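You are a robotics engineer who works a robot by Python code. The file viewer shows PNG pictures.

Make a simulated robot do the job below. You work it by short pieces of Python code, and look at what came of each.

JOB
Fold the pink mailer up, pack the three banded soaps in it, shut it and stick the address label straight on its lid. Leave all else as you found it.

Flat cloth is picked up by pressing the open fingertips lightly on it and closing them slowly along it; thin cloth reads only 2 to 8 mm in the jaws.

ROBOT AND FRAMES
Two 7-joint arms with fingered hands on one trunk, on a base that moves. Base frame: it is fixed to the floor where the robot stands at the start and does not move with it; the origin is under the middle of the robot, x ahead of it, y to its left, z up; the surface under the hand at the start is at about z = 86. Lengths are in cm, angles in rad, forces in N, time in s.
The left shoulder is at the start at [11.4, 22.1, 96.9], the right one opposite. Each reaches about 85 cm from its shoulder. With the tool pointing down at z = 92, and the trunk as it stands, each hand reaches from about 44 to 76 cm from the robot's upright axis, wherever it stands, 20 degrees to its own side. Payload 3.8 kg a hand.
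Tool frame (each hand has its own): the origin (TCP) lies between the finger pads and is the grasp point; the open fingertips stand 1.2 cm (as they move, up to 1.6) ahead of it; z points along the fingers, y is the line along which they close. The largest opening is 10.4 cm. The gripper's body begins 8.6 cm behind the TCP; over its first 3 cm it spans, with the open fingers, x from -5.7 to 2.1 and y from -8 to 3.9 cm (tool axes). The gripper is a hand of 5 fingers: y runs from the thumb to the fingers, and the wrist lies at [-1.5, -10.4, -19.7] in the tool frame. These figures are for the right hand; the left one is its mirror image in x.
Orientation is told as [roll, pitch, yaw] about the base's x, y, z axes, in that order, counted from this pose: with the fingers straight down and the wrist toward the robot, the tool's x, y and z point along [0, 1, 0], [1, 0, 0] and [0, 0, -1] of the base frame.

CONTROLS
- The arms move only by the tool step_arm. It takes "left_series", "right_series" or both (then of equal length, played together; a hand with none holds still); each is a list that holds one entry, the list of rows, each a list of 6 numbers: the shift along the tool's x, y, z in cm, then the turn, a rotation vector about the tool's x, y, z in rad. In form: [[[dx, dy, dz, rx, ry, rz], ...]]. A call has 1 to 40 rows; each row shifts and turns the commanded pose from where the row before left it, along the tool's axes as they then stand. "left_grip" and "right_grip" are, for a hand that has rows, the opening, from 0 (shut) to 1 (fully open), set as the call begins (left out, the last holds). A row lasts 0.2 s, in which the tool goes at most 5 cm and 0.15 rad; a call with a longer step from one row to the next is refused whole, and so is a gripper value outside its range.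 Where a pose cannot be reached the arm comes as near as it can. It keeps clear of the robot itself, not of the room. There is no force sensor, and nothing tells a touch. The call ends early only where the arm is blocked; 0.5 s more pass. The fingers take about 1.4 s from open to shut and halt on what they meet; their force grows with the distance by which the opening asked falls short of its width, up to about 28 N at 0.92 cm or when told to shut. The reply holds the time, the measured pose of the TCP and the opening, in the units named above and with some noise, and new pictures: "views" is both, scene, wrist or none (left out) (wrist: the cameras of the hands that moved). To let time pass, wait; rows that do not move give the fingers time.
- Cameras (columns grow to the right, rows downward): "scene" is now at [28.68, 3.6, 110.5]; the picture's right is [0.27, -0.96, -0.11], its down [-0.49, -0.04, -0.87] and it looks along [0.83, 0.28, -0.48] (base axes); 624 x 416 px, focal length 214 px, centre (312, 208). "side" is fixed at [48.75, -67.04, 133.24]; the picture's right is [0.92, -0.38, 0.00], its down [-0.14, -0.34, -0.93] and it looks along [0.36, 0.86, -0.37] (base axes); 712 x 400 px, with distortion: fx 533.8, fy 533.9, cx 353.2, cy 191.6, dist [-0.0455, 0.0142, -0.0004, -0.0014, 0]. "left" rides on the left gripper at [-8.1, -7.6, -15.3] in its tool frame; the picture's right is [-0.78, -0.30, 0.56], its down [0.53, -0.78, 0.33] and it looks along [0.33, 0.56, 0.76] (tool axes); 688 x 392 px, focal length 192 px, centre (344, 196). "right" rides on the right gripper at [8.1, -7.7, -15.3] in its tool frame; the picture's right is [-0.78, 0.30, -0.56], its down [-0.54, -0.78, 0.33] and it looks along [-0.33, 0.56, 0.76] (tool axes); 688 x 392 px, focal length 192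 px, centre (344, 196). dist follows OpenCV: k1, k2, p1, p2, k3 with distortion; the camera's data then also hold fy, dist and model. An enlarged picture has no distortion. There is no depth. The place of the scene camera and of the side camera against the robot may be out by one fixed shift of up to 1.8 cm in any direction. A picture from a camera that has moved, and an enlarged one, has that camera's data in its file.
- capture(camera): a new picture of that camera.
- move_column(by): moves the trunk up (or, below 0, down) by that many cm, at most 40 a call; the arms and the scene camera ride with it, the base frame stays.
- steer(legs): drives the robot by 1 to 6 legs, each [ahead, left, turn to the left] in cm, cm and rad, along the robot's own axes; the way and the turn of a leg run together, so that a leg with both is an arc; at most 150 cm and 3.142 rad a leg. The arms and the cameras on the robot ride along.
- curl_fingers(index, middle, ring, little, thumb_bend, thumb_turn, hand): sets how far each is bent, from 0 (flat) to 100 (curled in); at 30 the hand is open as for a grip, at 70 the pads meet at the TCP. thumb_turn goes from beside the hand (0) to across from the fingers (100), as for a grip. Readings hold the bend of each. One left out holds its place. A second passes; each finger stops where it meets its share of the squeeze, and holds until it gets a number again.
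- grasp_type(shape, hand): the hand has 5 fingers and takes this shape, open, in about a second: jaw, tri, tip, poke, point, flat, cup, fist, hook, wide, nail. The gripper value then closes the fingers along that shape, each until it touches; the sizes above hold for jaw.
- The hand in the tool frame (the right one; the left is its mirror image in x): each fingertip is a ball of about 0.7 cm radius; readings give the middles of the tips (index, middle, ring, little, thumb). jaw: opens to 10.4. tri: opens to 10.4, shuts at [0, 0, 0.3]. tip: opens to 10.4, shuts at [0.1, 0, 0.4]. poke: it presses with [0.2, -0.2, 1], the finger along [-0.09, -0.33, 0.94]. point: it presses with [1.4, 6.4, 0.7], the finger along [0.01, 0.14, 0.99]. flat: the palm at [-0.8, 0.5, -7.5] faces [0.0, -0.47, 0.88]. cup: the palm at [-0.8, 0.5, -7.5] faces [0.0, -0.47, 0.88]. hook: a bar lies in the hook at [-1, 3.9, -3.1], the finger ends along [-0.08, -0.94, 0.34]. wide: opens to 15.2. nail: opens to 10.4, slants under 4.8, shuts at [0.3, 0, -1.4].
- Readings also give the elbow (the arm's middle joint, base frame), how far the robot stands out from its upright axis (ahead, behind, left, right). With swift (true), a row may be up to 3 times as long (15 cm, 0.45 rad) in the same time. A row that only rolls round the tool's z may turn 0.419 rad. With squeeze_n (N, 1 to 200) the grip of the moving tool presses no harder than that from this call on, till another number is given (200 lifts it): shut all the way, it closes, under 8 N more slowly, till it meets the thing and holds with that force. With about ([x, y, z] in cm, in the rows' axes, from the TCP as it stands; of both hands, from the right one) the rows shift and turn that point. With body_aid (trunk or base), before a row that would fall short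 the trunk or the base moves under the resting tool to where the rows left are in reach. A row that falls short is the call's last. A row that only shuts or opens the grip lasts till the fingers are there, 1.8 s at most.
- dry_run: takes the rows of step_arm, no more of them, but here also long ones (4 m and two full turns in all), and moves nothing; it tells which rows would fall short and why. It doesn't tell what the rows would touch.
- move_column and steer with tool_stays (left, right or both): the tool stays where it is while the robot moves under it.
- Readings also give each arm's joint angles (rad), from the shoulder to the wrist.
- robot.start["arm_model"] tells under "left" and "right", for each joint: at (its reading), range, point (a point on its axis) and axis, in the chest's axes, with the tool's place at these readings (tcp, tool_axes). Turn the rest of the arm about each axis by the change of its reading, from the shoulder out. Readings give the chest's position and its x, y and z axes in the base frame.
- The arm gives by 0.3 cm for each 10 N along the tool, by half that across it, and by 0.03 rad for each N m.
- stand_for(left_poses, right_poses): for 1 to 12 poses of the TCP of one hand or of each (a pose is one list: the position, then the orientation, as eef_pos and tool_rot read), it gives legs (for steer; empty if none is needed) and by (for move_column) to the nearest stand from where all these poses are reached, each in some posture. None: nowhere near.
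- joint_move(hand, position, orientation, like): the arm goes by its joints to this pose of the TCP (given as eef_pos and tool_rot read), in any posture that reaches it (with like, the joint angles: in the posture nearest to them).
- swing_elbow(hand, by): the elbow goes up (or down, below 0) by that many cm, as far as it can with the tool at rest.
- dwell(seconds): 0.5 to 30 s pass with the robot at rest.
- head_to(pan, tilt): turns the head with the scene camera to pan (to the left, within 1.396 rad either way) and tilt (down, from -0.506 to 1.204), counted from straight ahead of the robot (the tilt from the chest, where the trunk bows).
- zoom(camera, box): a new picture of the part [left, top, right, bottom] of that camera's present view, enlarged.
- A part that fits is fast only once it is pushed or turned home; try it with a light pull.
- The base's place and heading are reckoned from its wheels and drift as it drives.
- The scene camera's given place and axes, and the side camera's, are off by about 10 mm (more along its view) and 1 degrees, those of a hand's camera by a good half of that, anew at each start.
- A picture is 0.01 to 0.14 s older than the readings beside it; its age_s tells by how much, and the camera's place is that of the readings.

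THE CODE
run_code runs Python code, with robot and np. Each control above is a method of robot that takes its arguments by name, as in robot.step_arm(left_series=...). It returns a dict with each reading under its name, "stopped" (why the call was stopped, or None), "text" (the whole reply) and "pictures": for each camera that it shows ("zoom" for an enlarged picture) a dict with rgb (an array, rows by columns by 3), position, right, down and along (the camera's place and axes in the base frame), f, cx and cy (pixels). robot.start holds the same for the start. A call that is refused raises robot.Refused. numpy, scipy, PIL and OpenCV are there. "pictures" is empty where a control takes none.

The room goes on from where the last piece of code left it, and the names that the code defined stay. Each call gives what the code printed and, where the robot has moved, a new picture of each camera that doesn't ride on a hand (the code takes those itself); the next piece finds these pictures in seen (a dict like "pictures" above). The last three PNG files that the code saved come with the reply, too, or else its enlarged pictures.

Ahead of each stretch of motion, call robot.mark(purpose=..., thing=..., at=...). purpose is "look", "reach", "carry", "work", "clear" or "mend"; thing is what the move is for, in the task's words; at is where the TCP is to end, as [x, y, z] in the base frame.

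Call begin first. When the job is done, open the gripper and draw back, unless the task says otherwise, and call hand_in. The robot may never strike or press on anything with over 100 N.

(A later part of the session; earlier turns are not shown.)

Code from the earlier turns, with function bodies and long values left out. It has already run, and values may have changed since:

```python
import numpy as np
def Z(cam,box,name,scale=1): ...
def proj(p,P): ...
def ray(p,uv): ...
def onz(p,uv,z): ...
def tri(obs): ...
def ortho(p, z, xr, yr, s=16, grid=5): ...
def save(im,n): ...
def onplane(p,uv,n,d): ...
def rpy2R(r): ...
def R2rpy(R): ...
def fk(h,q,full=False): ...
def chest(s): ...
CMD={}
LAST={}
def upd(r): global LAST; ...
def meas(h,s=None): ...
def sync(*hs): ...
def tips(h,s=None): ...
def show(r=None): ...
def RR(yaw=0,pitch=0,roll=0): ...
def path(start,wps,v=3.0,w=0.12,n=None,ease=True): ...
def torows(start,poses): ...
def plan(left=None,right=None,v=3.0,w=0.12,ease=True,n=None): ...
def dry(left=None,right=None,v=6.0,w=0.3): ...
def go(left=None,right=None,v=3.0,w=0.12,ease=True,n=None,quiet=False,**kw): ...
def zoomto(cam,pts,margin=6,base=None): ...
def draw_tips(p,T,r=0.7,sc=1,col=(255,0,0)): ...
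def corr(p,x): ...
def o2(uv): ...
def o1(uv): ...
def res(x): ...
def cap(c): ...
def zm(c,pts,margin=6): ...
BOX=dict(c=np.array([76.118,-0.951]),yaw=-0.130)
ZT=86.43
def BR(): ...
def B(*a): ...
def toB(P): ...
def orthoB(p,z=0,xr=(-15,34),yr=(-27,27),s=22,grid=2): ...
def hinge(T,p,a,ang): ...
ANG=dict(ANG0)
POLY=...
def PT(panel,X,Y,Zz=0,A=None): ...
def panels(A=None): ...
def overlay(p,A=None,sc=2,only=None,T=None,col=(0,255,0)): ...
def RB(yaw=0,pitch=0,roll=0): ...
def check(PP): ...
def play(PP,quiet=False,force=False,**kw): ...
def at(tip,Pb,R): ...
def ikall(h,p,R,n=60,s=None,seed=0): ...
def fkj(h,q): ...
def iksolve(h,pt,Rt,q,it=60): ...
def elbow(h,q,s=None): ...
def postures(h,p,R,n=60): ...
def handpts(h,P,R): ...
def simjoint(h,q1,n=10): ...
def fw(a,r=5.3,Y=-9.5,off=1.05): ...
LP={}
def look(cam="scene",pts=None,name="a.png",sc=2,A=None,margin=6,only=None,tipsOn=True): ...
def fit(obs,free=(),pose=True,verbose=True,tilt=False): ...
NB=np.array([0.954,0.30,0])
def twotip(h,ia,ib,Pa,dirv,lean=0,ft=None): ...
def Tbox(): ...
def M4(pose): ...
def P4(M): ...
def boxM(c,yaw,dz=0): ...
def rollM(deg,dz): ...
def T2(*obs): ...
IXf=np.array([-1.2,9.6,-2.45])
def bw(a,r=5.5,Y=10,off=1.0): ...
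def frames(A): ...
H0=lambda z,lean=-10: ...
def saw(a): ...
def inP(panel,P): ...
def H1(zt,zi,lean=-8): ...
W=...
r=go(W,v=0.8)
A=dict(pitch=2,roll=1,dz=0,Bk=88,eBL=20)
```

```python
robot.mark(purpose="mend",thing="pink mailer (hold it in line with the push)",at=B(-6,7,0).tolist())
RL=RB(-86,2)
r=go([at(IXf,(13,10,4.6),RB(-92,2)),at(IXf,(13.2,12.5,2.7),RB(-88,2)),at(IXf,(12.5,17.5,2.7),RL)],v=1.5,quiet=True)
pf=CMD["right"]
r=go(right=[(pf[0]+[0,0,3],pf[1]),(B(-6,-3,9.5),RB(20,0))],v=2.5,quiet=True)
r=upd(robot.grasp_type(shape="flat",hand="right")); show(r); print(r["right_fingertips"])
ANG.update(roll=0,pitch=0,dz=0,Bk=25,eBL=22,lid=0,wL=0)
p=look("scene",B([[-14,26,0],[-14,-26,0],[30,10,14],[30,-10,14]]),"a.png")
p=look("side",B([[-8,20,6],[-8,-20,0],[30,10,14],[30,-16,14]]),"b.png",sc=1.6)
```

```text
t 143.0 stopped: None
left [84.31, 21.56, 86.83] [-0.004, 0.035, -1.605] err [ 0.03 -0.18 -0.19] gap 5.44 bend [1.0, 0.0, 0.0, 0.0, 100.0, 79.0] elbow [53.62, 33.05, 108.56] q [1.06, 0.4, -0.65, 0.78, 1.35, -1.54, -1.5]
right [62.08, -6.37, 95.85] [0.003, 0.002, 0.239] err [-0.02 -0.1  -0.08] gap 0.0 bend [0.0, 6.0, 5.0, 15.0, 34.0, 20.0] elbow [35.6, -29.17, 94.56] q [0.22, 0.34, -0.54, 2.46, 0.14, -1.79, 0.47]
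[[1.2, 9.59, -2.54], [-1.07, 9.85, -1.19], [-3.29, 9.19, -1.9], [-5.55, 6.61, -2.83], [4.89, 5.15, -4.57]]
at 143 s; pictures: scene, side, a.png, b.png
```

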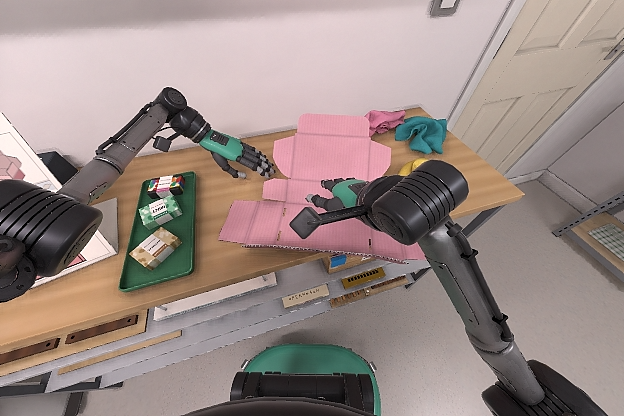

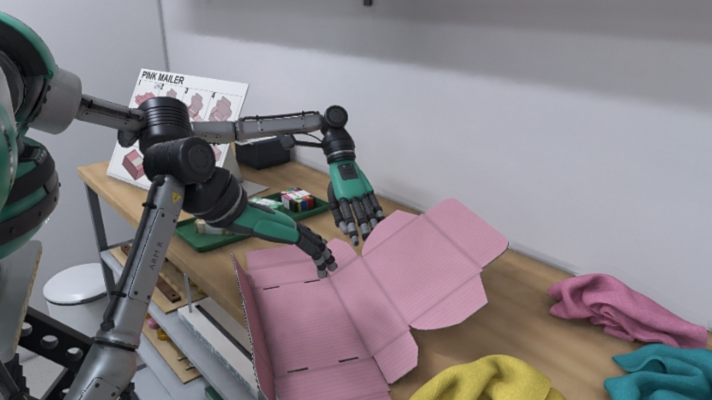

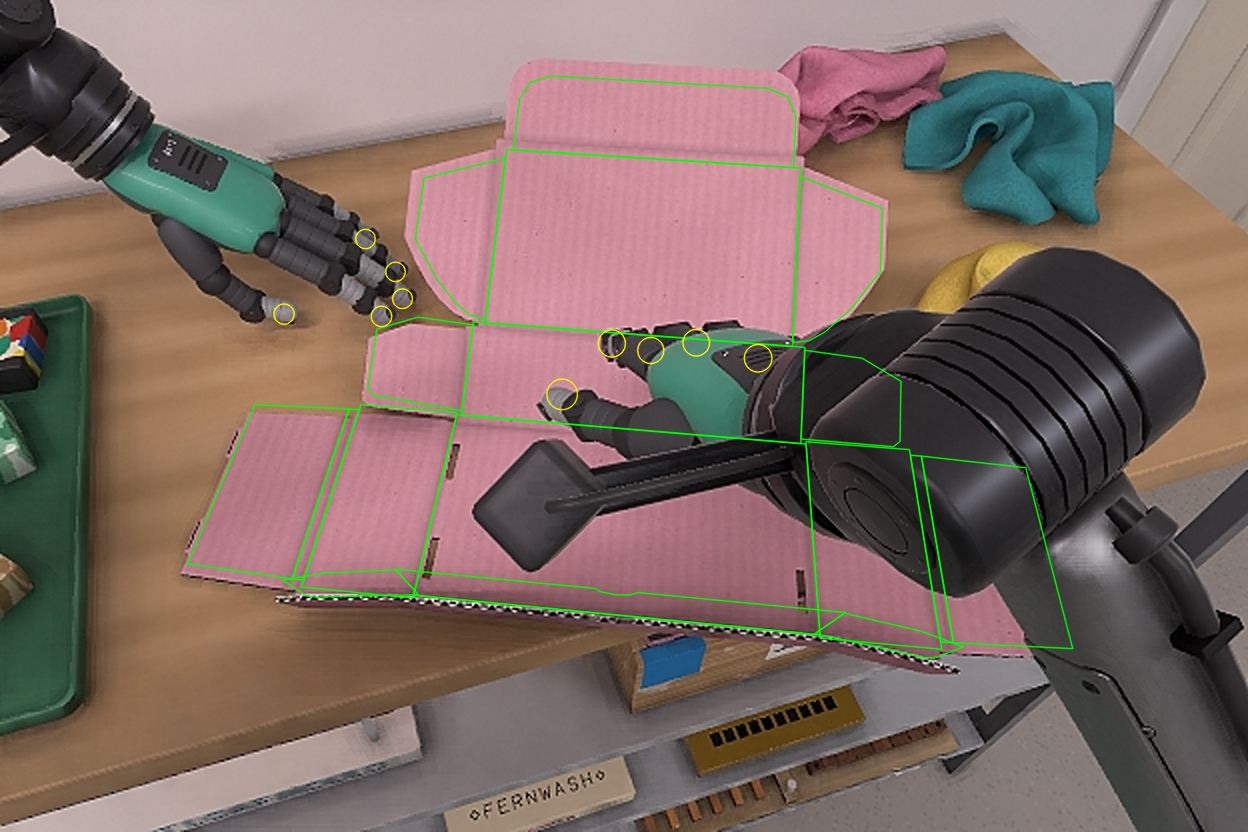

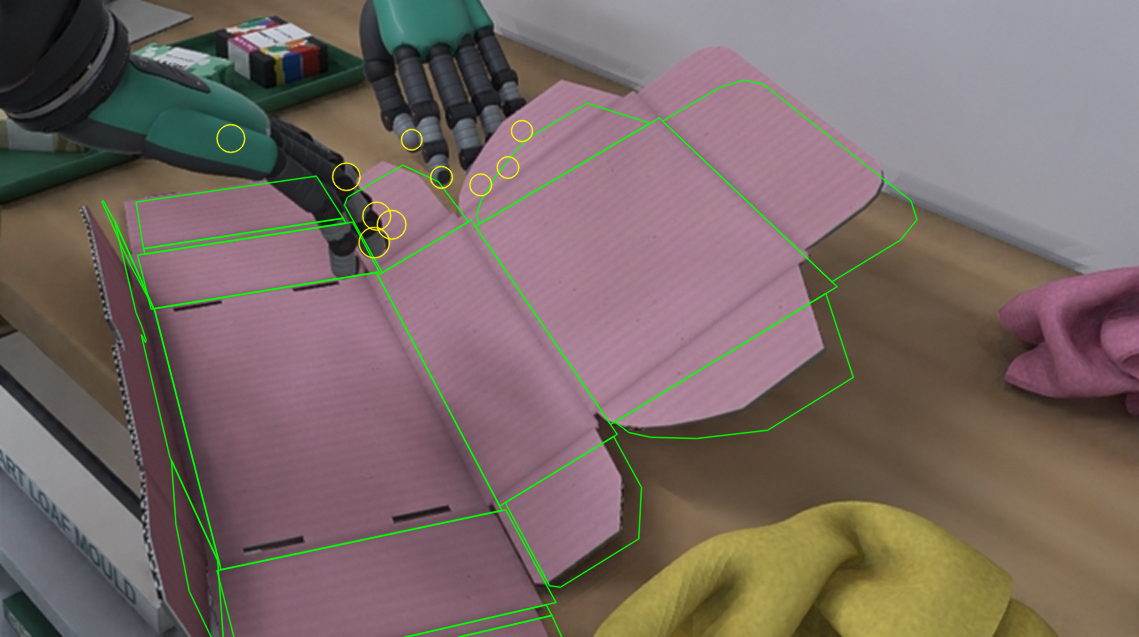

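```python
import inspect
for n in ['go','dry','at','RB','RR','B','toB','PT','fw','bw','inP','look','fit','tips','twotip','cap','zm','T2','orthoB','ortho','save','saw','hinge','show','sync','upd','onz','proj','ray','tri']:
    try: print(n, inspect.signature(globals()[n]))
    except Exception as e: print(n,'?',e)
print(BOX, ANG)
show()
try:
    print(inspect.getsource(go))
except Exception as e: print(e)
obs=[('a',(453,461),'base',3.5,10.66),('a',(431,557),'base',-3.5,10.66),('a',(801,589),'base',-3.5,-10.66),('a',(180,573),'iL',-6.05,24.78),
('b',(316,286),'base',3.5,10.66),('b',(198,306),'base',-3.5,10.66),('b',(421,514),'base',3.5,-10.66),('b',(273,544),'base',-3.5,-10.66)]
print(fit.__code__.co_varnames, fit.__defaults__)
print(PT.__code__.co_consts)
```

```text
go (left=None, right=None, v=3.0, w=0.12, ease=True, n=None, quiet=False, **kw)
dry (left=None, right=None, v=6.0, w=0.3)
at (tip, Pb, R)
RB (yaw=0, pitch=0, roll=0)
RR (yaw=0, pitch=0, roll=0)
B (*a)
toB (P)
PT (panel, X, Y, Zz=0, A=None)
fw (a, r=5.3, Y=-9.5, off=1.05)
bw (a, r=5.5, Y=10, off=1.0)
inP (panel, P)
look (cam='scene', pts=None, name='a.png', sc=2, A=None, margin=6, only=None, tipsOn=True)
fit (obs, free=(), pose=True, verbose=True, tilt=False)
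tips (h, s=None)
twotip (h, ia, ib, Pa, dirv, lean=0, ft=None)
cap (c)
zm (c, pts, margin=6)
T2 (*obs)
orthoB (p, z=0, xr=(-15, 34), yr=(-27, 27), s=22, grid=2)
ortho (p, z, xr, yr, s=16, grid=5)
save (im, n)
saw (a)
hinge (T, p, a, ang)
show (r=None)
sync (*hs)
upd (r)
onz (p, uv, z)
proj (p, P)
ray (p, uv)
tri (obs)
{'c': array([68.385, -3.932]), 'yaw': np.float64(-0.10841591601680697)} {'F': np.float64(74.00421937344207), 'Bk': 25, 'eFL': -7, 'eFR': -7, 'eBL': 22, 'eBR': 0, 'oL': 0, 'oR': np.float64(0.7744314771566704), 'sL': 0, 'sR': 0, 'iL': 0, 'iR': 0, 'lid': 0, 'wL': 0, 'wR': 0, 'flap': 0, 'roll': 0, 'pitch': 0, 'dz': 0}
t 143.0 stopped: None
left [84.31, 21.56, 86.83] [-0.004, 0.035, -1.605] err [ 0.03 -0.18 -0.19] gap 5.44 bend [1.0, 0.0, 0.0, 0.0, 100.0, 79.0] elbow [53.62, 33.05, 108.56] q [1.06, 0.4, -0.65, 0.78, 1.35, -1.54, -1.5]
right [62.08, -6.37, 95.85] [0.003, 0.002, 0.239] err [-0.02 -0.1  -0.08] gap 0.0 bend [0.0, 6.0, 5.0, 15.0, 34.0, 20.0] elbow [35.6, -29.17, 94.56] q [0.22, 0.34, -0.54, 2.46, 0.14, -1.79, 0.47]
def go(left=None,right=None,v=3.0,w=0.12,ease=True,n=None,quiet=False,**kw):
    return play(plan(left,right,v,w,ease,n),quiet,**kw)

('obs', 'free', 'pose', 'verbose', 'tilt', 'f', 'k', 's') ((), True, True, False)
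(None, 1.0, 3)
at 143 s; pictures: none, as the robot has not moved
```

```python
print(POLY)
obs=[('a',(453,461),'base',3.5,10.66),('a',(431,557),'base',-3.5,10.66),('a',(801,589),'base',-3.5,-10.66),
('b',(316,286),'base',3.5,10.66),('b',(198,306),'base',-3.5,10.66),('b',(421,514),'base',3.5,-10.66),('b',(273,544),'base',-3.5,-10.66)]
try:
    fit(obs)
except Exception as e: print(e, list(frames(ANG).keys()))
ANG['Bk']=30
look('scene',name='a.png'); look('side',name='b.png',sc=1)
```

```text
{'base': [(-6.62, -11.33), (-6.62, 11.33), (6.62, 11.33), (6.62, -11.33)], 'F': [(-6.62, -11), (-6.62, 11), (-13.1, 11), (-13.1, 1.05), (-12.4, 0.75), (-12.05, 0), (-12.4, -0.75), (-13.1, -1.05), (-13.1, -11)], 'Bk': [(6.62, -11), (6.62, 11), (13.1, 11), (13.1, -11)], 'lid': [(13.1, -10.2), (13.1, 10.2), (26, 10.2), (26, -10.2)], 'flap': [(26, -9.72), (26, 9.72), (30, 9.72), (31.4, 9.1), (32, 7.7), (32, -7.7), (31.4, -9.1), (30, -9.72)], 'eBL': [(6.92, 11), (12.9, 11), (12.65, 14.7), (11.3, 17.2), (7.3, 17.2), (6.92, 16.8)], 'eFL': [(-6.92, 11), (-12.9, 11), (-12.65, 14.7), (-11.3, 17.2), (-7.3, 17.2), (-6.92, 16.8)], 'oL': [(-6.8, 11.33), (6.8, 11.33), (6.8, 17.8), (-6.8, 17.8)], 'sL': [(-6.35, 17.8), (6.35, 17.8), (6.35, 18.48), (-6.35, 18.48)], 'iL': [(-6.35, 18.48), (6.35, 18.48), (6.05, 24.78), (-6.05, 24.78)], 'wL': [(13.35, 10.2), (13.6, 11.3), (14.3, 12.3), (16, 13.9), (18.8, 15.75), (23.4, 15.75), (25.35, 10.2)], 'eBR': [(6.92, -11), (12.9, -11), (12.65, -14.7), (11.3, -17.2), (7.3, -17.2), (6.92, -16.8)], 'eFR': [(-6.92, -11), (-12.9, -11), (-12.65, -14.7), (-11.3, -17.2), (-7.3, -17.2), (-6.92, -16.8)], 'oR': [(-6.8, -11.33), (6.8, -11.33), (6.8, -17.8), (-6.8, -17.8)], 'sR': [(-6.35, -17.8), (6.35, -17.8), (6.35, -18.48), (-6.35, -18.48)], 'iR': [(-6.35, -18.48), (6.35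, -18.48), (6.05, -24.78), (-6.05, -24.78)], 'wR': [(13.35, -10.2), (13.6, -11.3), (14.3, -12.3), (16, -13.9), (18.8, -15.75), (23.4, -15.75), (25.35, -10.2)]}
BOX [67.83 -3.68] -0.1029 {} res [0.04 0.03 0.1  0.02 0.03 0.03 0.07]
at 143 s; pictures: a.png, b.png
```

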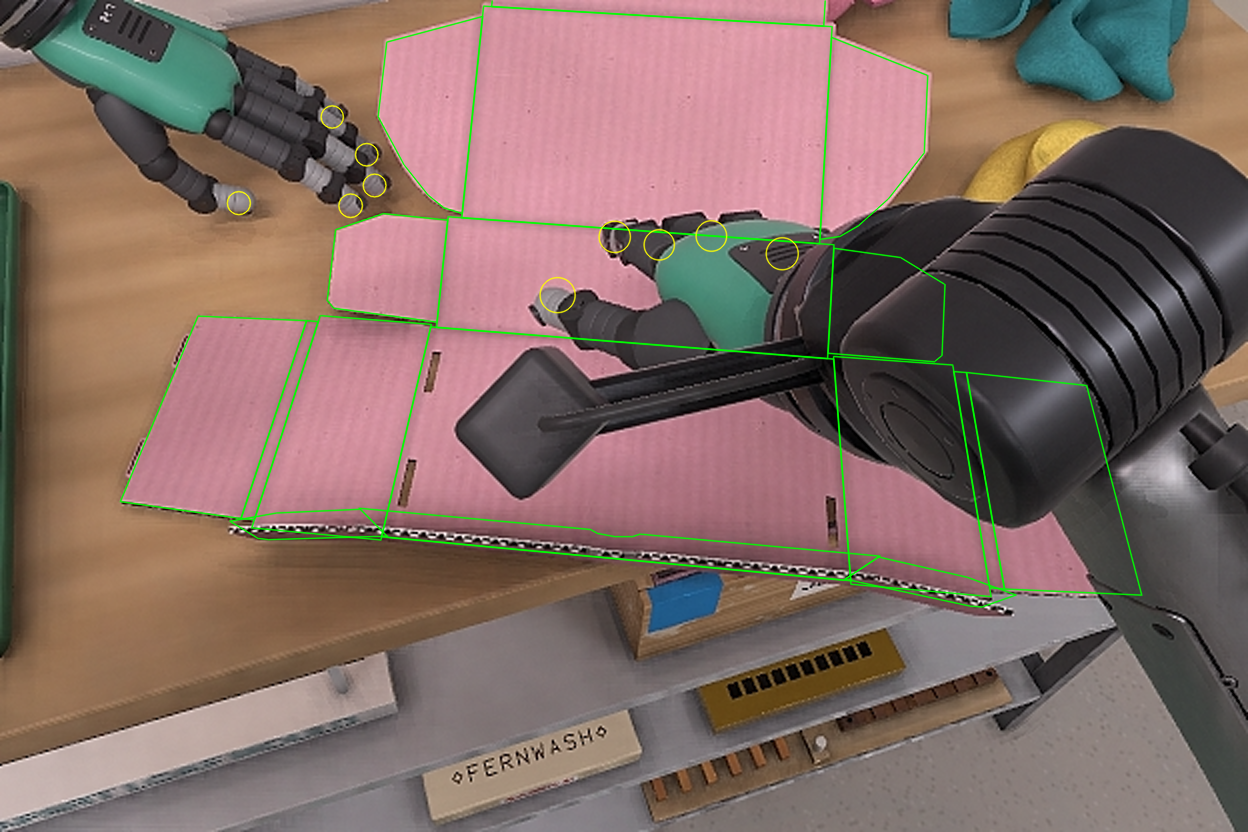

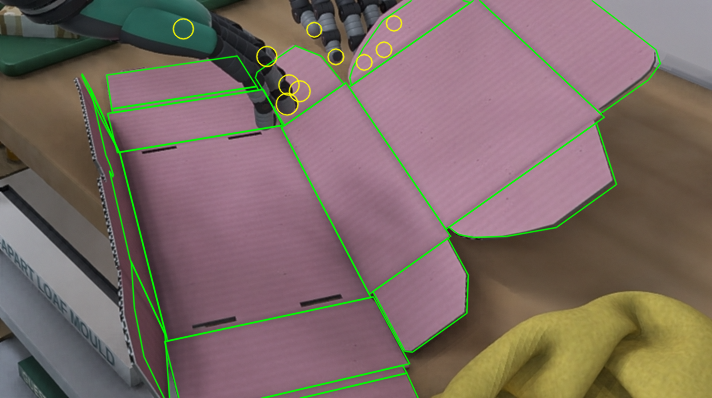

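```python
ANG['F']=69
ftR=np.array(LAST['right_fingertips']); print(ftR, toB(tips('right')).round(1), toB(tips('left')).round(1))
MIDf=ftR[1].copy()
Rh=RB(0,2)
W1=[at(MIDf,(4.2,6.8,3.0),Rh),at(MIDf,(4.4,7,1.2),Rh)]
for w in W1: print(toB(w[0]+ftR@w[1].T).round(1), toB(handpts('right',*w)).round(1))
robot.mark(purpose="reach",thing="pink mailer: hold its floor down",at=list(map(float,at(MIDf,(4.4,7,0),Rh)[0])))
go(right=W1,v=2.5,quiet=True)
go(right=[at(MIDf,(4.4,7,-0.1),Rh)],v=0.5)
print(toB(tips('right')).round(2))
```

```text
[[ 1.2   9.59 -2.54]
 [-1.07  9.85 -1.19]
 [-3.29  9.19 -1.9 ]
 [-5.55  6.61 -2.83]
 [ 4.89  5.15 -4.57]] [[ 3.2  1.1 11.9]
 [ 4.2 -1.  10.6]
 [ 4.3 -3.3 11.3]
 [ 2.7 -6.3 12.2]
 [-2.2  3.1 14. ]] [[13.3 17.1  2.5]
 [15.6 16.2  2. ]
 [17.8 17.2  2.5]
 [19.7 19.6  3.7]
 [13.4 24.1  1.9]]
[[ 4.   9.1  4.4]
 [ 4.2  6.8  3. ]
 [ 3.6  4.6  3.7]
 [ 1.   2.3  4.8]
 [-0.4 12.8  6.5]] [[ -5.7   7.9   2.2]
 [ -2.7   7.9   3. ]
 [-10.6   7.9   4.3]
 [ -2.5   3.9   8. ]
 [ -2.4   8.9   9. ]
 [-13.6  16.9  19.4]
 [-15.4   6.4  22.2]]
[[ 4.2  9.3  2.6]
 [ 4.4  7.   1.2]
 [ 3.8  4.8  1.9]
 [ 1.2  2.5  3. ]
 [-0.2 13.   4.7]] [[ -5.5   8.1   0.4]
 [ -2.5   8.1   1.2]
 [-10.4   8.1   2.5]
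 [ -2.3   4.1   6.2]
 [ -2.2   9.1   7.2]
 [-13.4  17.1  17.6]
 [-15.2   6.6  20.4]]
t 147.0 stopped: None
left [84.3, 21.56, 86.83] [-0.004, 0.035, -1.605] err [ 0.02 -0.18 -0.19] gap 5.44 bend [1.0, 0.0, 0.0, 0.0, 100.0, 79.0] elbow [53.62, 33.05, 108.56] q [1.06, 0.4, -0.65, 0.78, 1.35, -1.54, -1.5]
right [63.12, 4.88, 85.57] [-0.001, 0.032, -0.098] err [-0.08 -0.03  0.09] gap 0.0 bend [0.0, 0.0, 0.0, 0.0, 70.0, 0.0] elbow [35.47, -20.14, 93.19] q [0.24, 0.05, -0.9, 1.99, -0.35, -1.7, 0.9]
[[ 4.1   9.28  1.37]
 [ 5.11  6.93  0.67]
 [ 4.23  4.74  1.15]
 [ 2.12  2.63  2.5 ]
 [ 0.26 12.05  3.69]]
at 147 s; pictures: scene, side
```

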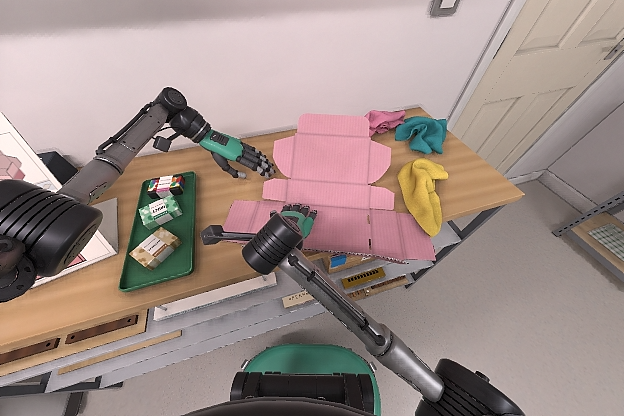

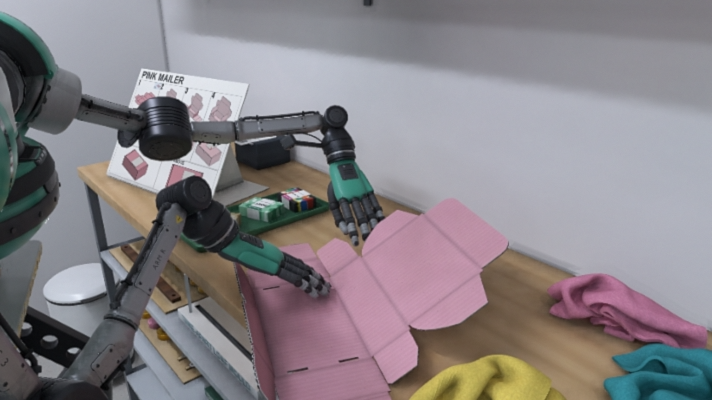

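```python
ftR=np.array(LAST['right_fingertips']); MIDf=ftR[1].copy(); print(ftR)
IXf=np.array(LAST['left_fingertips'])[0]; print(IXf)
robot.mark(purpose="work",thing="pink mailer: fold the back wall up",at=list(map(float,at(IXf,bw(90,5.6,9.2),RB(-88,2))[0])))
go(right=[at(MIDf,(4.5,7,-0.15),Rh)],left=[at(IXf,(12.6,13.5,2.45),RB(-86,2))],v=1.5,quiet=True)
print(toB(tips('right')).round(2),toB(tips('left')).round(2))
go(left=[at(IXf,(12.5,9.3,2.4),RB(-86,2))],v=1.5)
print(toB(tips('right')).round(2),toB(tips('left')).round(2))
PB=B([[-10,18,0],[-10,-18,0],[26,12,14],[26,-12,14]])
look('scene',PB,'a.png'); look('side',PB,'b.png',sc=1.5)
```

```text
[[ 1.2   9.59 -2.54]
 [-1.15 10.61 -1.87]
 [-3.34  9.71 -2.32]
 [-5.44  7.55 -3.6 ]
 [ 3.99  5.69 -4.74]]
[-1.19  9.56 -2.42]
[[ 3.48  9.18  0.82]
 [ 4.65  6.95  0.3 ]
 [ 3.62  4.64  0.61]
 [ 1.49  2.54  1.94]
 [-0.38 11.96  3.09]] [[12.58 13.43  2.4 ]
 [14.93 12.6   1.9 ]
 [17.12 13.48  2.36]
 [18.95 15.88  3.61]
 [12.67 20.42  1.84]]
t 150.5 stopped: None
left [82.67, 13.82, 86.59] [-0.006, 0.035, -1.604] err [-0.06 -0.06 -0.16] gap 5.46 bend [0.0, 0.0, 0.0, 0.0, 100.0, 79.0] elbow [52.63, 31.93, 106.76] q [0.99, 0.37, -0.71, 0.98, 1.35, -1.47, -1.3]
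right [62.54, 4.97, 85.0] [-0.002, 0.015, -0.106] err [ 0.01 -0.09  0.22] gap 0.0 bend [0.0, 0.0, 0.0, 0.0, 70.0, 0.0] elbow [34.57, -20.62, 93.11] q [0.22, 0.07, -0.92, 2.0, -0.38, -1.68, 0.92]
[[ 3.48  9.24  0.96]
 [ 4.5   6.89  0.42]
 [ 3.58  4.69  0.75]
 [ 1.44  2.6   2.07]
 [-0.38 12.04  3.22]] [[12.46  9.23  2.25]
 [14.81  8.4   1.75]
 [17.    9.29  2.2 ]
 [18.83 11.69  3.45]
 [12.54 16.22  1.69]]
at 151 s; pictures: scene, side, a.png, b.png
```

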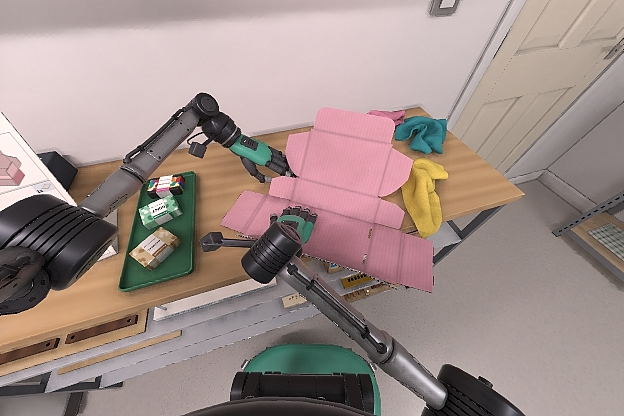

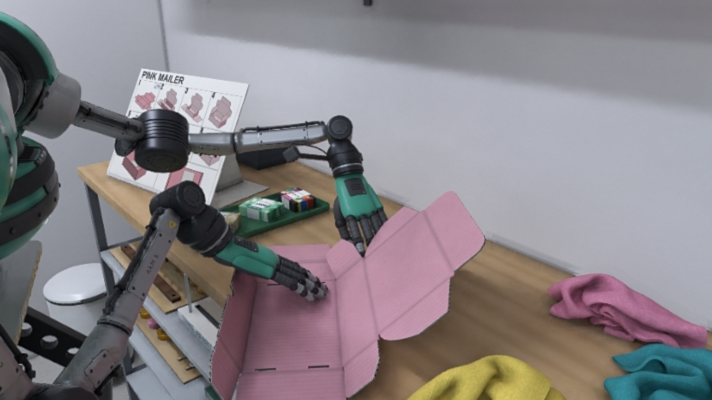

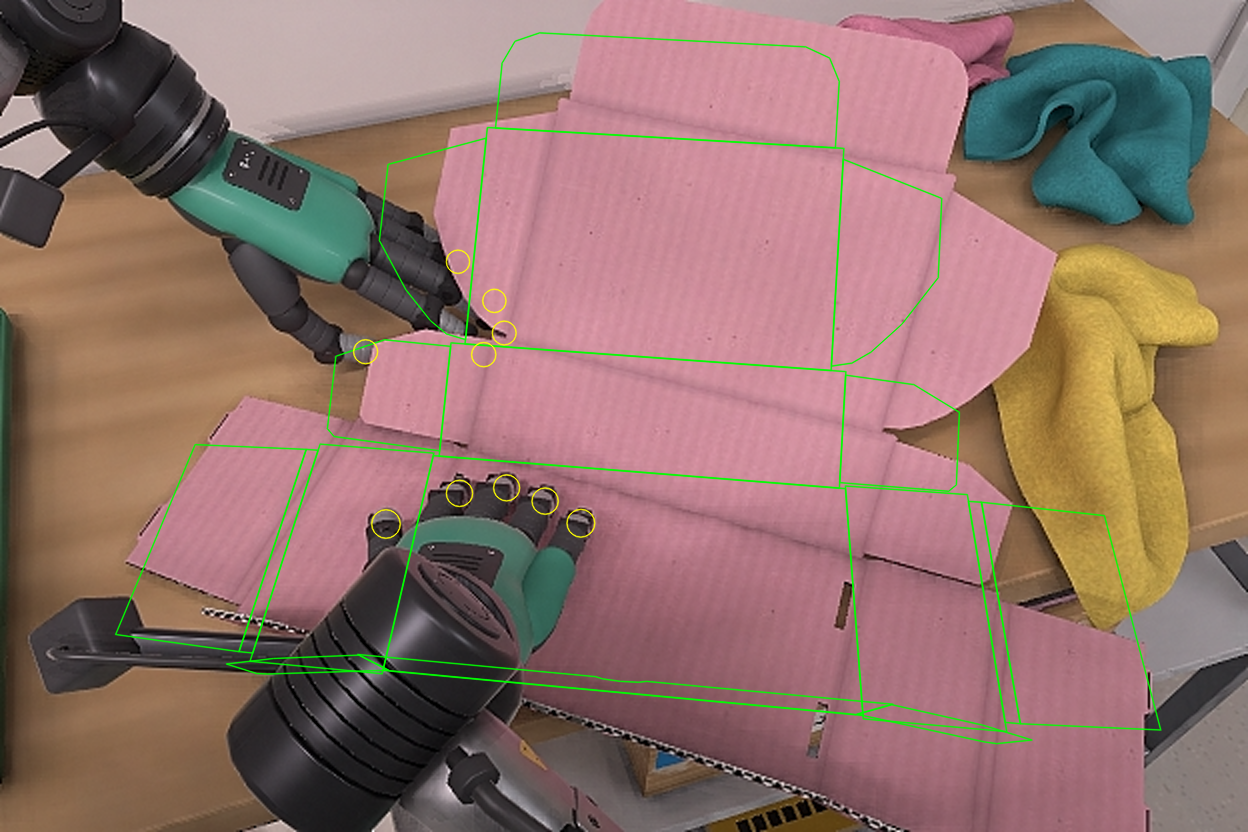

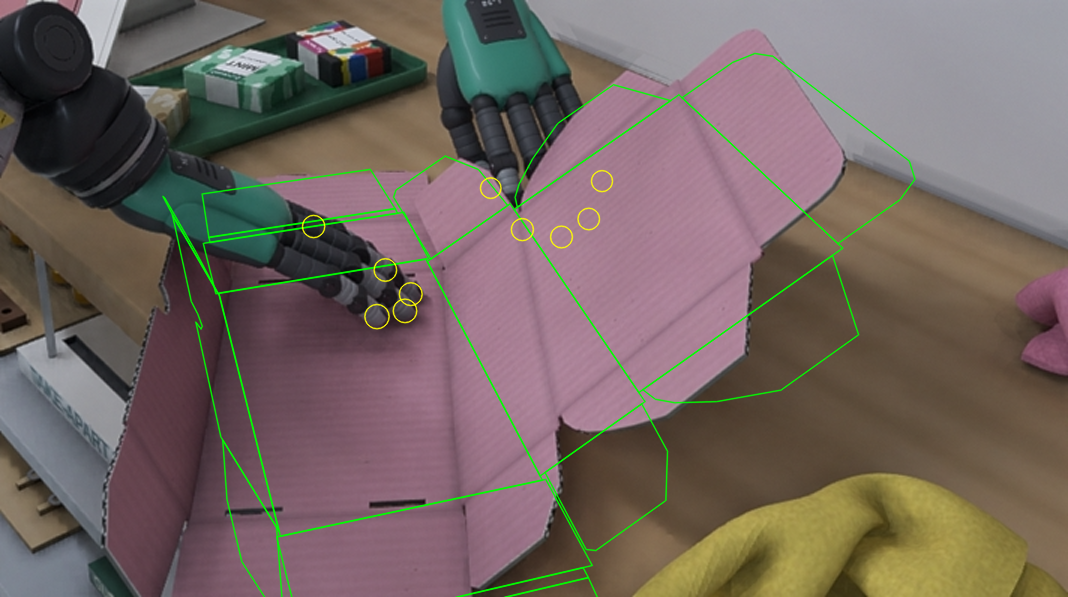

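```python
obs=[('a',(844,604),'base',3.5,-10.66),('a',(818,728),'base',-3.5,-10.66),('a',(127,563),'iL',-6.05,24.78),('a',(245,397),'iL',6.05,24.78),
('a',(1056,257),'wR',23.4,-15.75),('a',(450,128),'wL',23.4,15.75),('a',(560,97),'lid',26,10.2),('a',(955,175),'lid',26,-10.2),
('b',(397,503),'base',3.5,-10.66),('b',(254,511),'base',-3.5,-10.66),('b',(748,354),'wR',23.4,-15.75),('b',(627,71),'wL',23.4,15.75)]
fit(obs,('Bk','wL','roll','pitch','dz'))
print(toB(tips('right')).round(2),toB(tips('left')).round(2))
for l,n in (('a','a.png'),('b','b.png')):
    p,sc=LP[l]; save(overlay(p,None,sc,None,T=np.r_[tips("left"),tips("right")]),n)
```

```text
BOX [66.18 -3.2 ] -0.3321 {'Bk': 42.7, 'wL': 0.5, 'roll': 0.0, 'pitch': 0.3, 'dz': -0.0} res [0.04 0.05 0.09 0.07 0.22 0.31 0.25 0.15 0.07 0.07 0.18 0.2 ]
[[ 3.    9.87  0.96]
 [ 4.52  7.82  0.42]
 [ 4.13  5.47  0.75]
 [ 2.52  2.95  2.07]
 [-1.39 11.73  3.22]] [[11.75 11.91  2.25]
 [14.23 11.63  1.75]
 [16.16 13.    2.2 ]
 [17.4  15.75  3.45]
 [10.24 18.73  1.69]]
at 151 s; pictures: a.png, b.png
```

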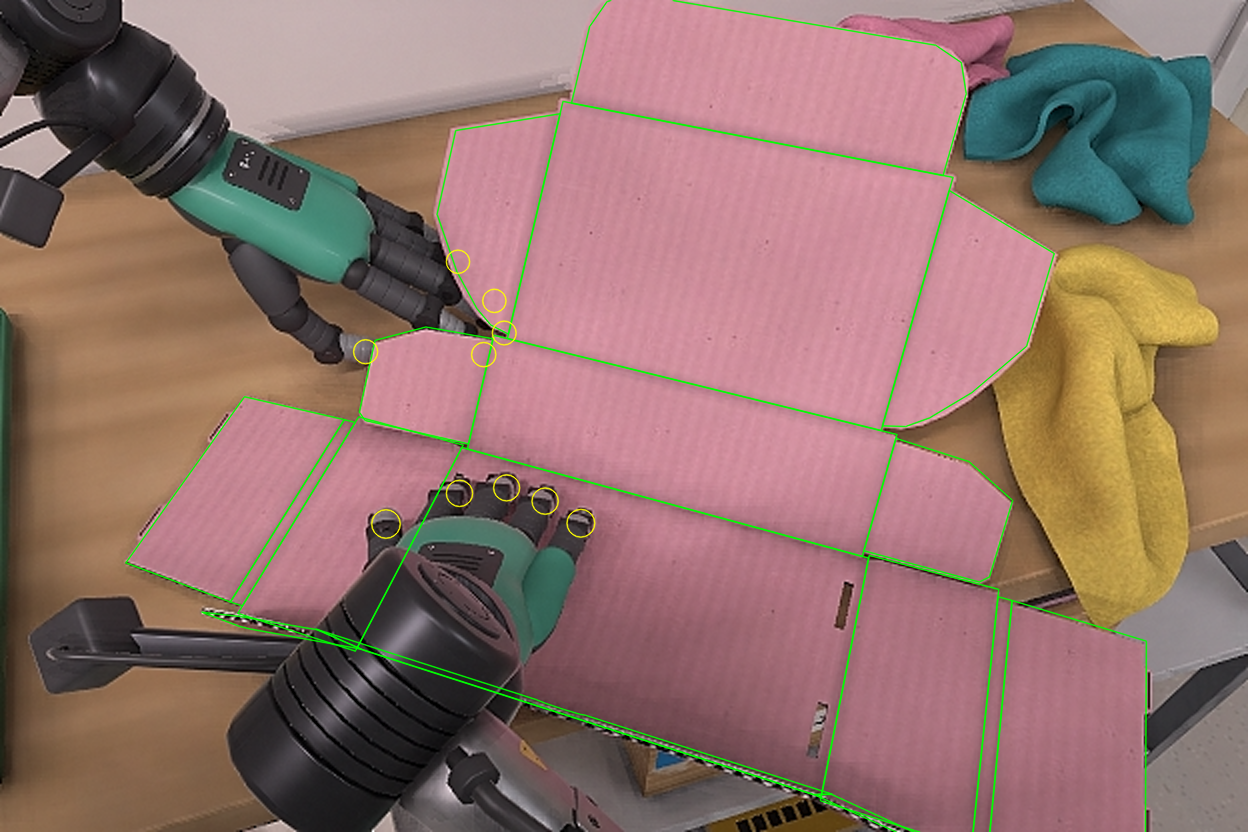

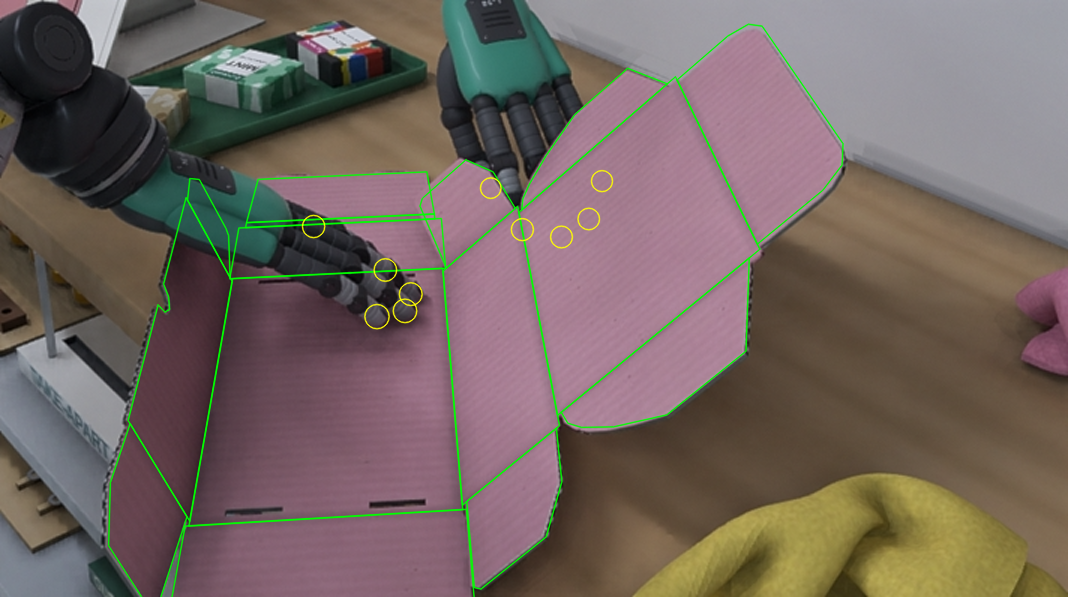

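```python
PB2=B([[6,20,0],[6,8,0],[20,20,10],[20,8,10],[12,22,8]])
look('left',PB2,'c.png',sc=1.5,margin=3); look('right',PB2,'d.png',sc=1.5,margin=3); look('side',PB2,'b.png',sc=1.5,margin=3)
```

```text
at 151 s; pictures: c.png, d.png, b.png
```

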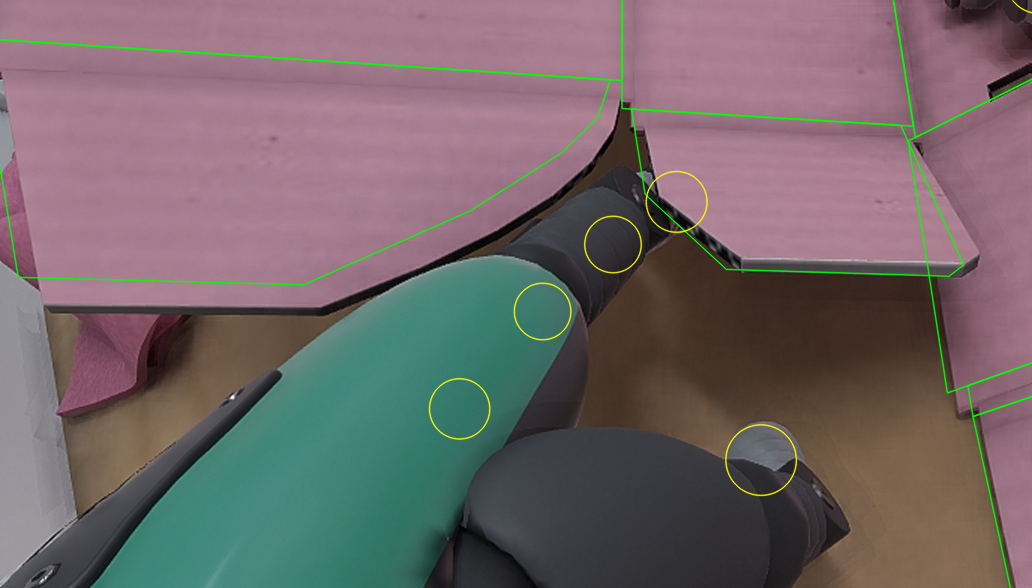

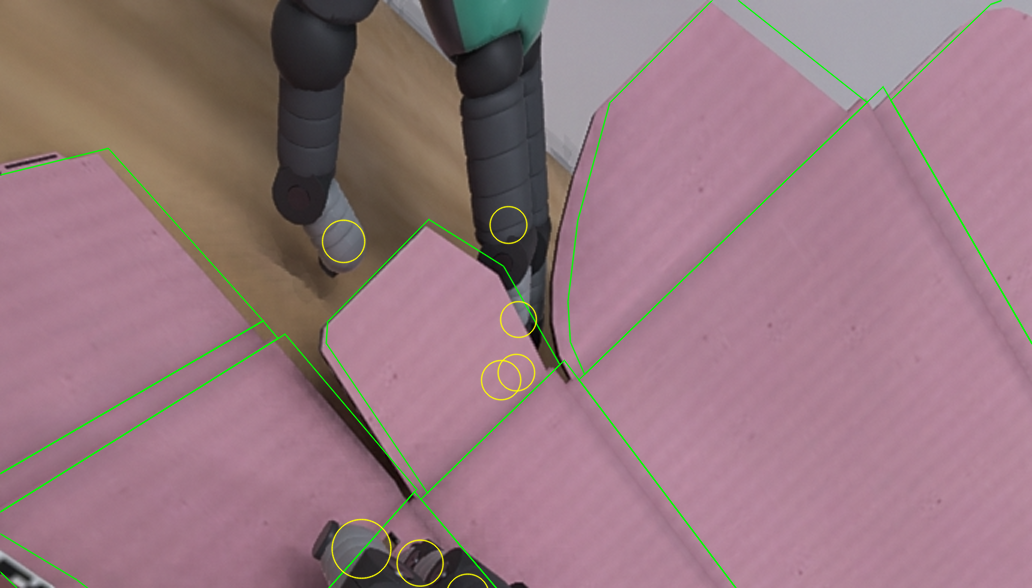

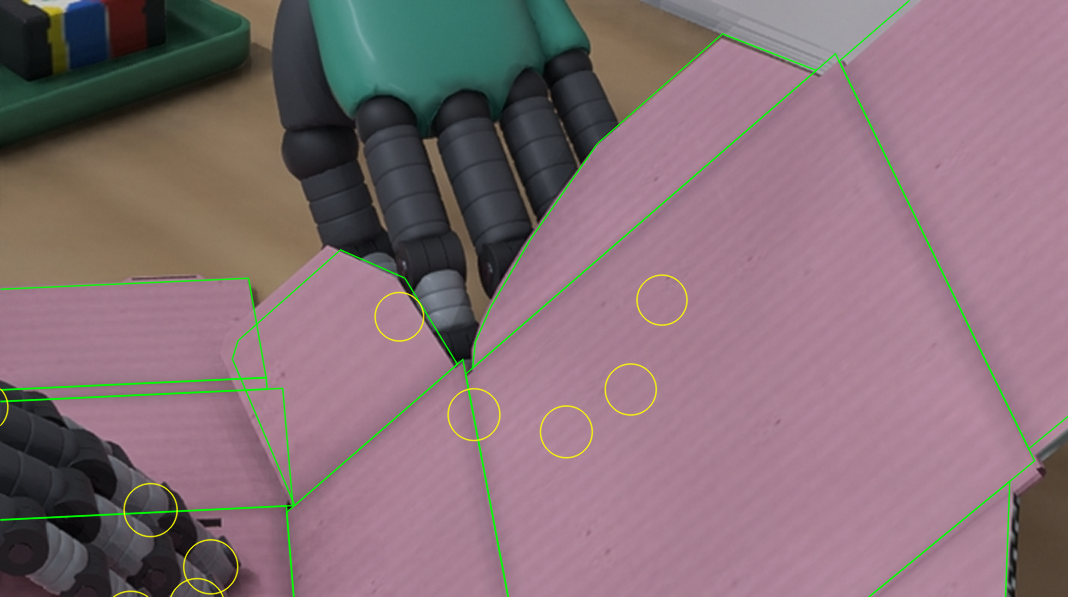

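```python
pL,RL_=meas('left')
for n,ub,ud in (('knuckle',(385,118),(490,57)),('PIP',(428,258),(503,262)),('thumbMCP',(318,150),(308,50)),('earcorner1',(327,246),(427,226)),('earcorner2',(403,280),(501,275)),('ear3',(222,352),(323,347)),('wing1',(597,146),(593,115)),('wing2',(722,39),(712,2))):
    X,e=T2(('b',ub),('d',ud)); print(n,X,e,'tool',((B(X)-pL)@RL_).round(2))
for a in [(11.3,17.2),(12.65,14.7),(7.3,17.2)]: print(PT('eBL',*a).round(2))
print(PT('wL',18.8,15.75).round(2),PT('wL',23.4,15.75).round(2))
```

```text
knuckle [ 9.85 18.3   8.07] [0.1 0.1] tool [-1.16  2.69 -8.  ]
PIP [10.69 14.66  5.28] [0.3 0.3] tool [-1.41  6.52 -5.34]
thumbMCP [ 8.09 21.84  5.42] [0.19 0.19] tool [-1.78 -1.11 -5.21]
earcorner1 [ 8.08 16.63  5.01] [0.09 0.09] tool [-3.32  3.88 -4.97]
earcorner2 [10.03 14.32  5.05] [0.08 0.08] tool [-2.14  6.65 -5.11]
ear3 [ 5.05 16.35  1.96] [0.1 0.1] tool [-6.28  3.36 -1.88]
wing1 [15.52 15.93  8.  ] [0.17 0.17] tool [ 3.56  6.63 -8.1 ]
wing2 [18.88 15.77 11.22] [0.1 0.1] tool [  6.71   7.66 -11.38]
[ 8.47 16.75  4.92]
[10.09 14.43  5.15]
[ 5.54 16.75  2.19]
[15.51 15.75  8.36] [18.87 15.75 11.49]
at 151 s; pictures: none, as the robot has not moved
```

```python
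robot.mark(purpose="work",thing="pink mailer: fold the back wall up",at=list(map(float,at(IXf,bw(80,5.4,9.0),RB(-92,2))[0])))
r=upd(robot.curl_fingers(hand='right',index=11,ring=9,little=26)); 
go(right=[(CMD['right'][0]+[0,0,-0.45],CMD['right'][1])],v=0.25)
print(toB(tips('right')).round(2))
W=[at(IXf,(11.5,11.0,3.2),RB(-84,2)),at(IXf,(10.6,10.0,4.2),RB(-90,2)),at(IXf,bw(70,5.4,9.2),RB(-93,2))]
for w in W: print(toB(w[0]+w[1]@IXf).round(2))
dry(left=W)
```

```text
t 154.1 stopped: None
left [82.73, 13.87, 86.77] [-0.005, 0.035, -1.603] err [ 0.   -0.01  0.02] gap 5.83 bend [0.0, 0.0, 0.0, 0.0, 100.0, 79.0] elbow [52.78, 32.06, 106.54] q [1.0, 0.37, -0.71, 0.98, 1.35, -1.47, -1.3]
right [62.63, 4.92, 85.04] [0.002, -0.01, -0.105] err [ 0.1  -0.14  0.71] gap 3.94 bend [5.0, 1.0, 7.0, 30.0, 72.0, 6.0] elbow [34.58, -20.79, 92.82] q [0.22, 0.07, -0.92, 2.0, -0.4, -1.67, 0.93]
[[ 2.56  9.43  0.32]
 [ 4.3   7.94  0.53]
 [ 3.45  5.56  0.28]
 [ 0.51  3.07  0.5 ]
 [-1.48 11.57  3.36]]
[11.5 11.   3.2]
[10.6 10.   4.2]
[9.39 9.2  4.77]
every row is in reach
left fingertips at the last pose, as now bent (base frame): [[77.5, 2.8, 91.1], [79.6, 0.3, 90.9], [82.1, 0.5, 91.1], [84.8, 1.7, 92.4], [81.2, 8.6, 90.6]]
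at 154 s; pictures: scene, side
```

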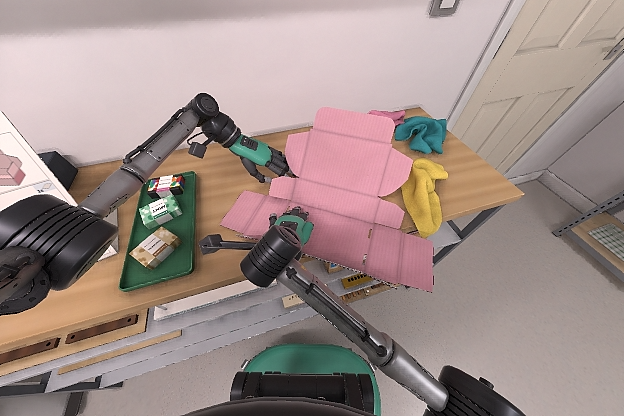

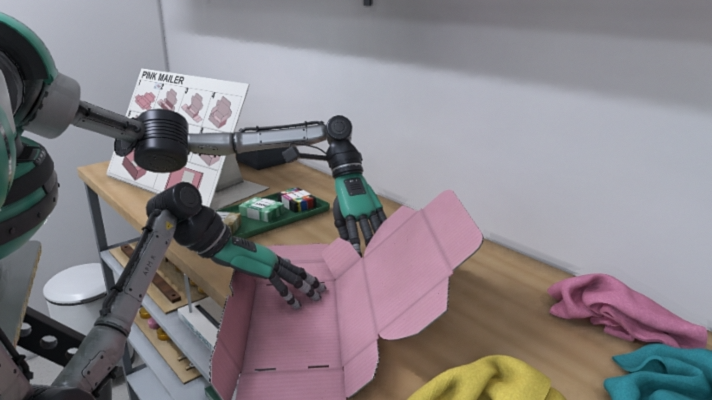

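```python
go(left=W,v=1.0,w=0.07)
ANG['Bk']=70
print(toB(tips('right')).round(2),toB(tips('left')).round(2))
PB=B([[-10,20,0],[-10,-18,0],[16,12,20],[16,-12,20],[20,20,0]])
look('scene',PB,'a.png'); look('side',PB,'b.png',sc=1.5); look('left',PB2,'c.png',sc=1.5,margin=3)
```

```text
t 156.9 stopped: None
left [82.8, 10.82, 89.29] [-0.002, 0.034, -1.943] err [ 0.03 -0.1   0.17] gap 5.02 bend [5.0, 0.0, 0.0, 0.0, 100.0, 79.0] elbow [55.94, 27.03, 110.6] q [1.17, 0.2, -0.77, 0.7, 1.37, -1.64, -1.62]
right [62.47, 4.89, 85.0] [-0.001, -0.01, -0.122] err [-0.06 -0.17  0.67] gap 3.96 bend [5.0, 0.0, 7.0, 29.0, 72.0, 6.0] elbow [34.61, -20.87, 92.98] q [0.21, 0.07, -0.93, 2.0, -0.41, -1.67, 0.95]
[[ 2.47  9.21  0.28]
 [ 4.37  7.6   0.39]
 [ 3.38  5.01  0.26]
 [ 0.46  2.87  0.58]
 [-1.53 11.43  3.31]] [[ 9.35  9.69  4.34]
 [12.01  7.18  5.37]
 [14.08  8.65  4.93]
 [16.16 10.84  6.18]
 [10.48 16.08  4.25]]
at 158 s; pictures: scene, side, a.png, b.png, c.png
```

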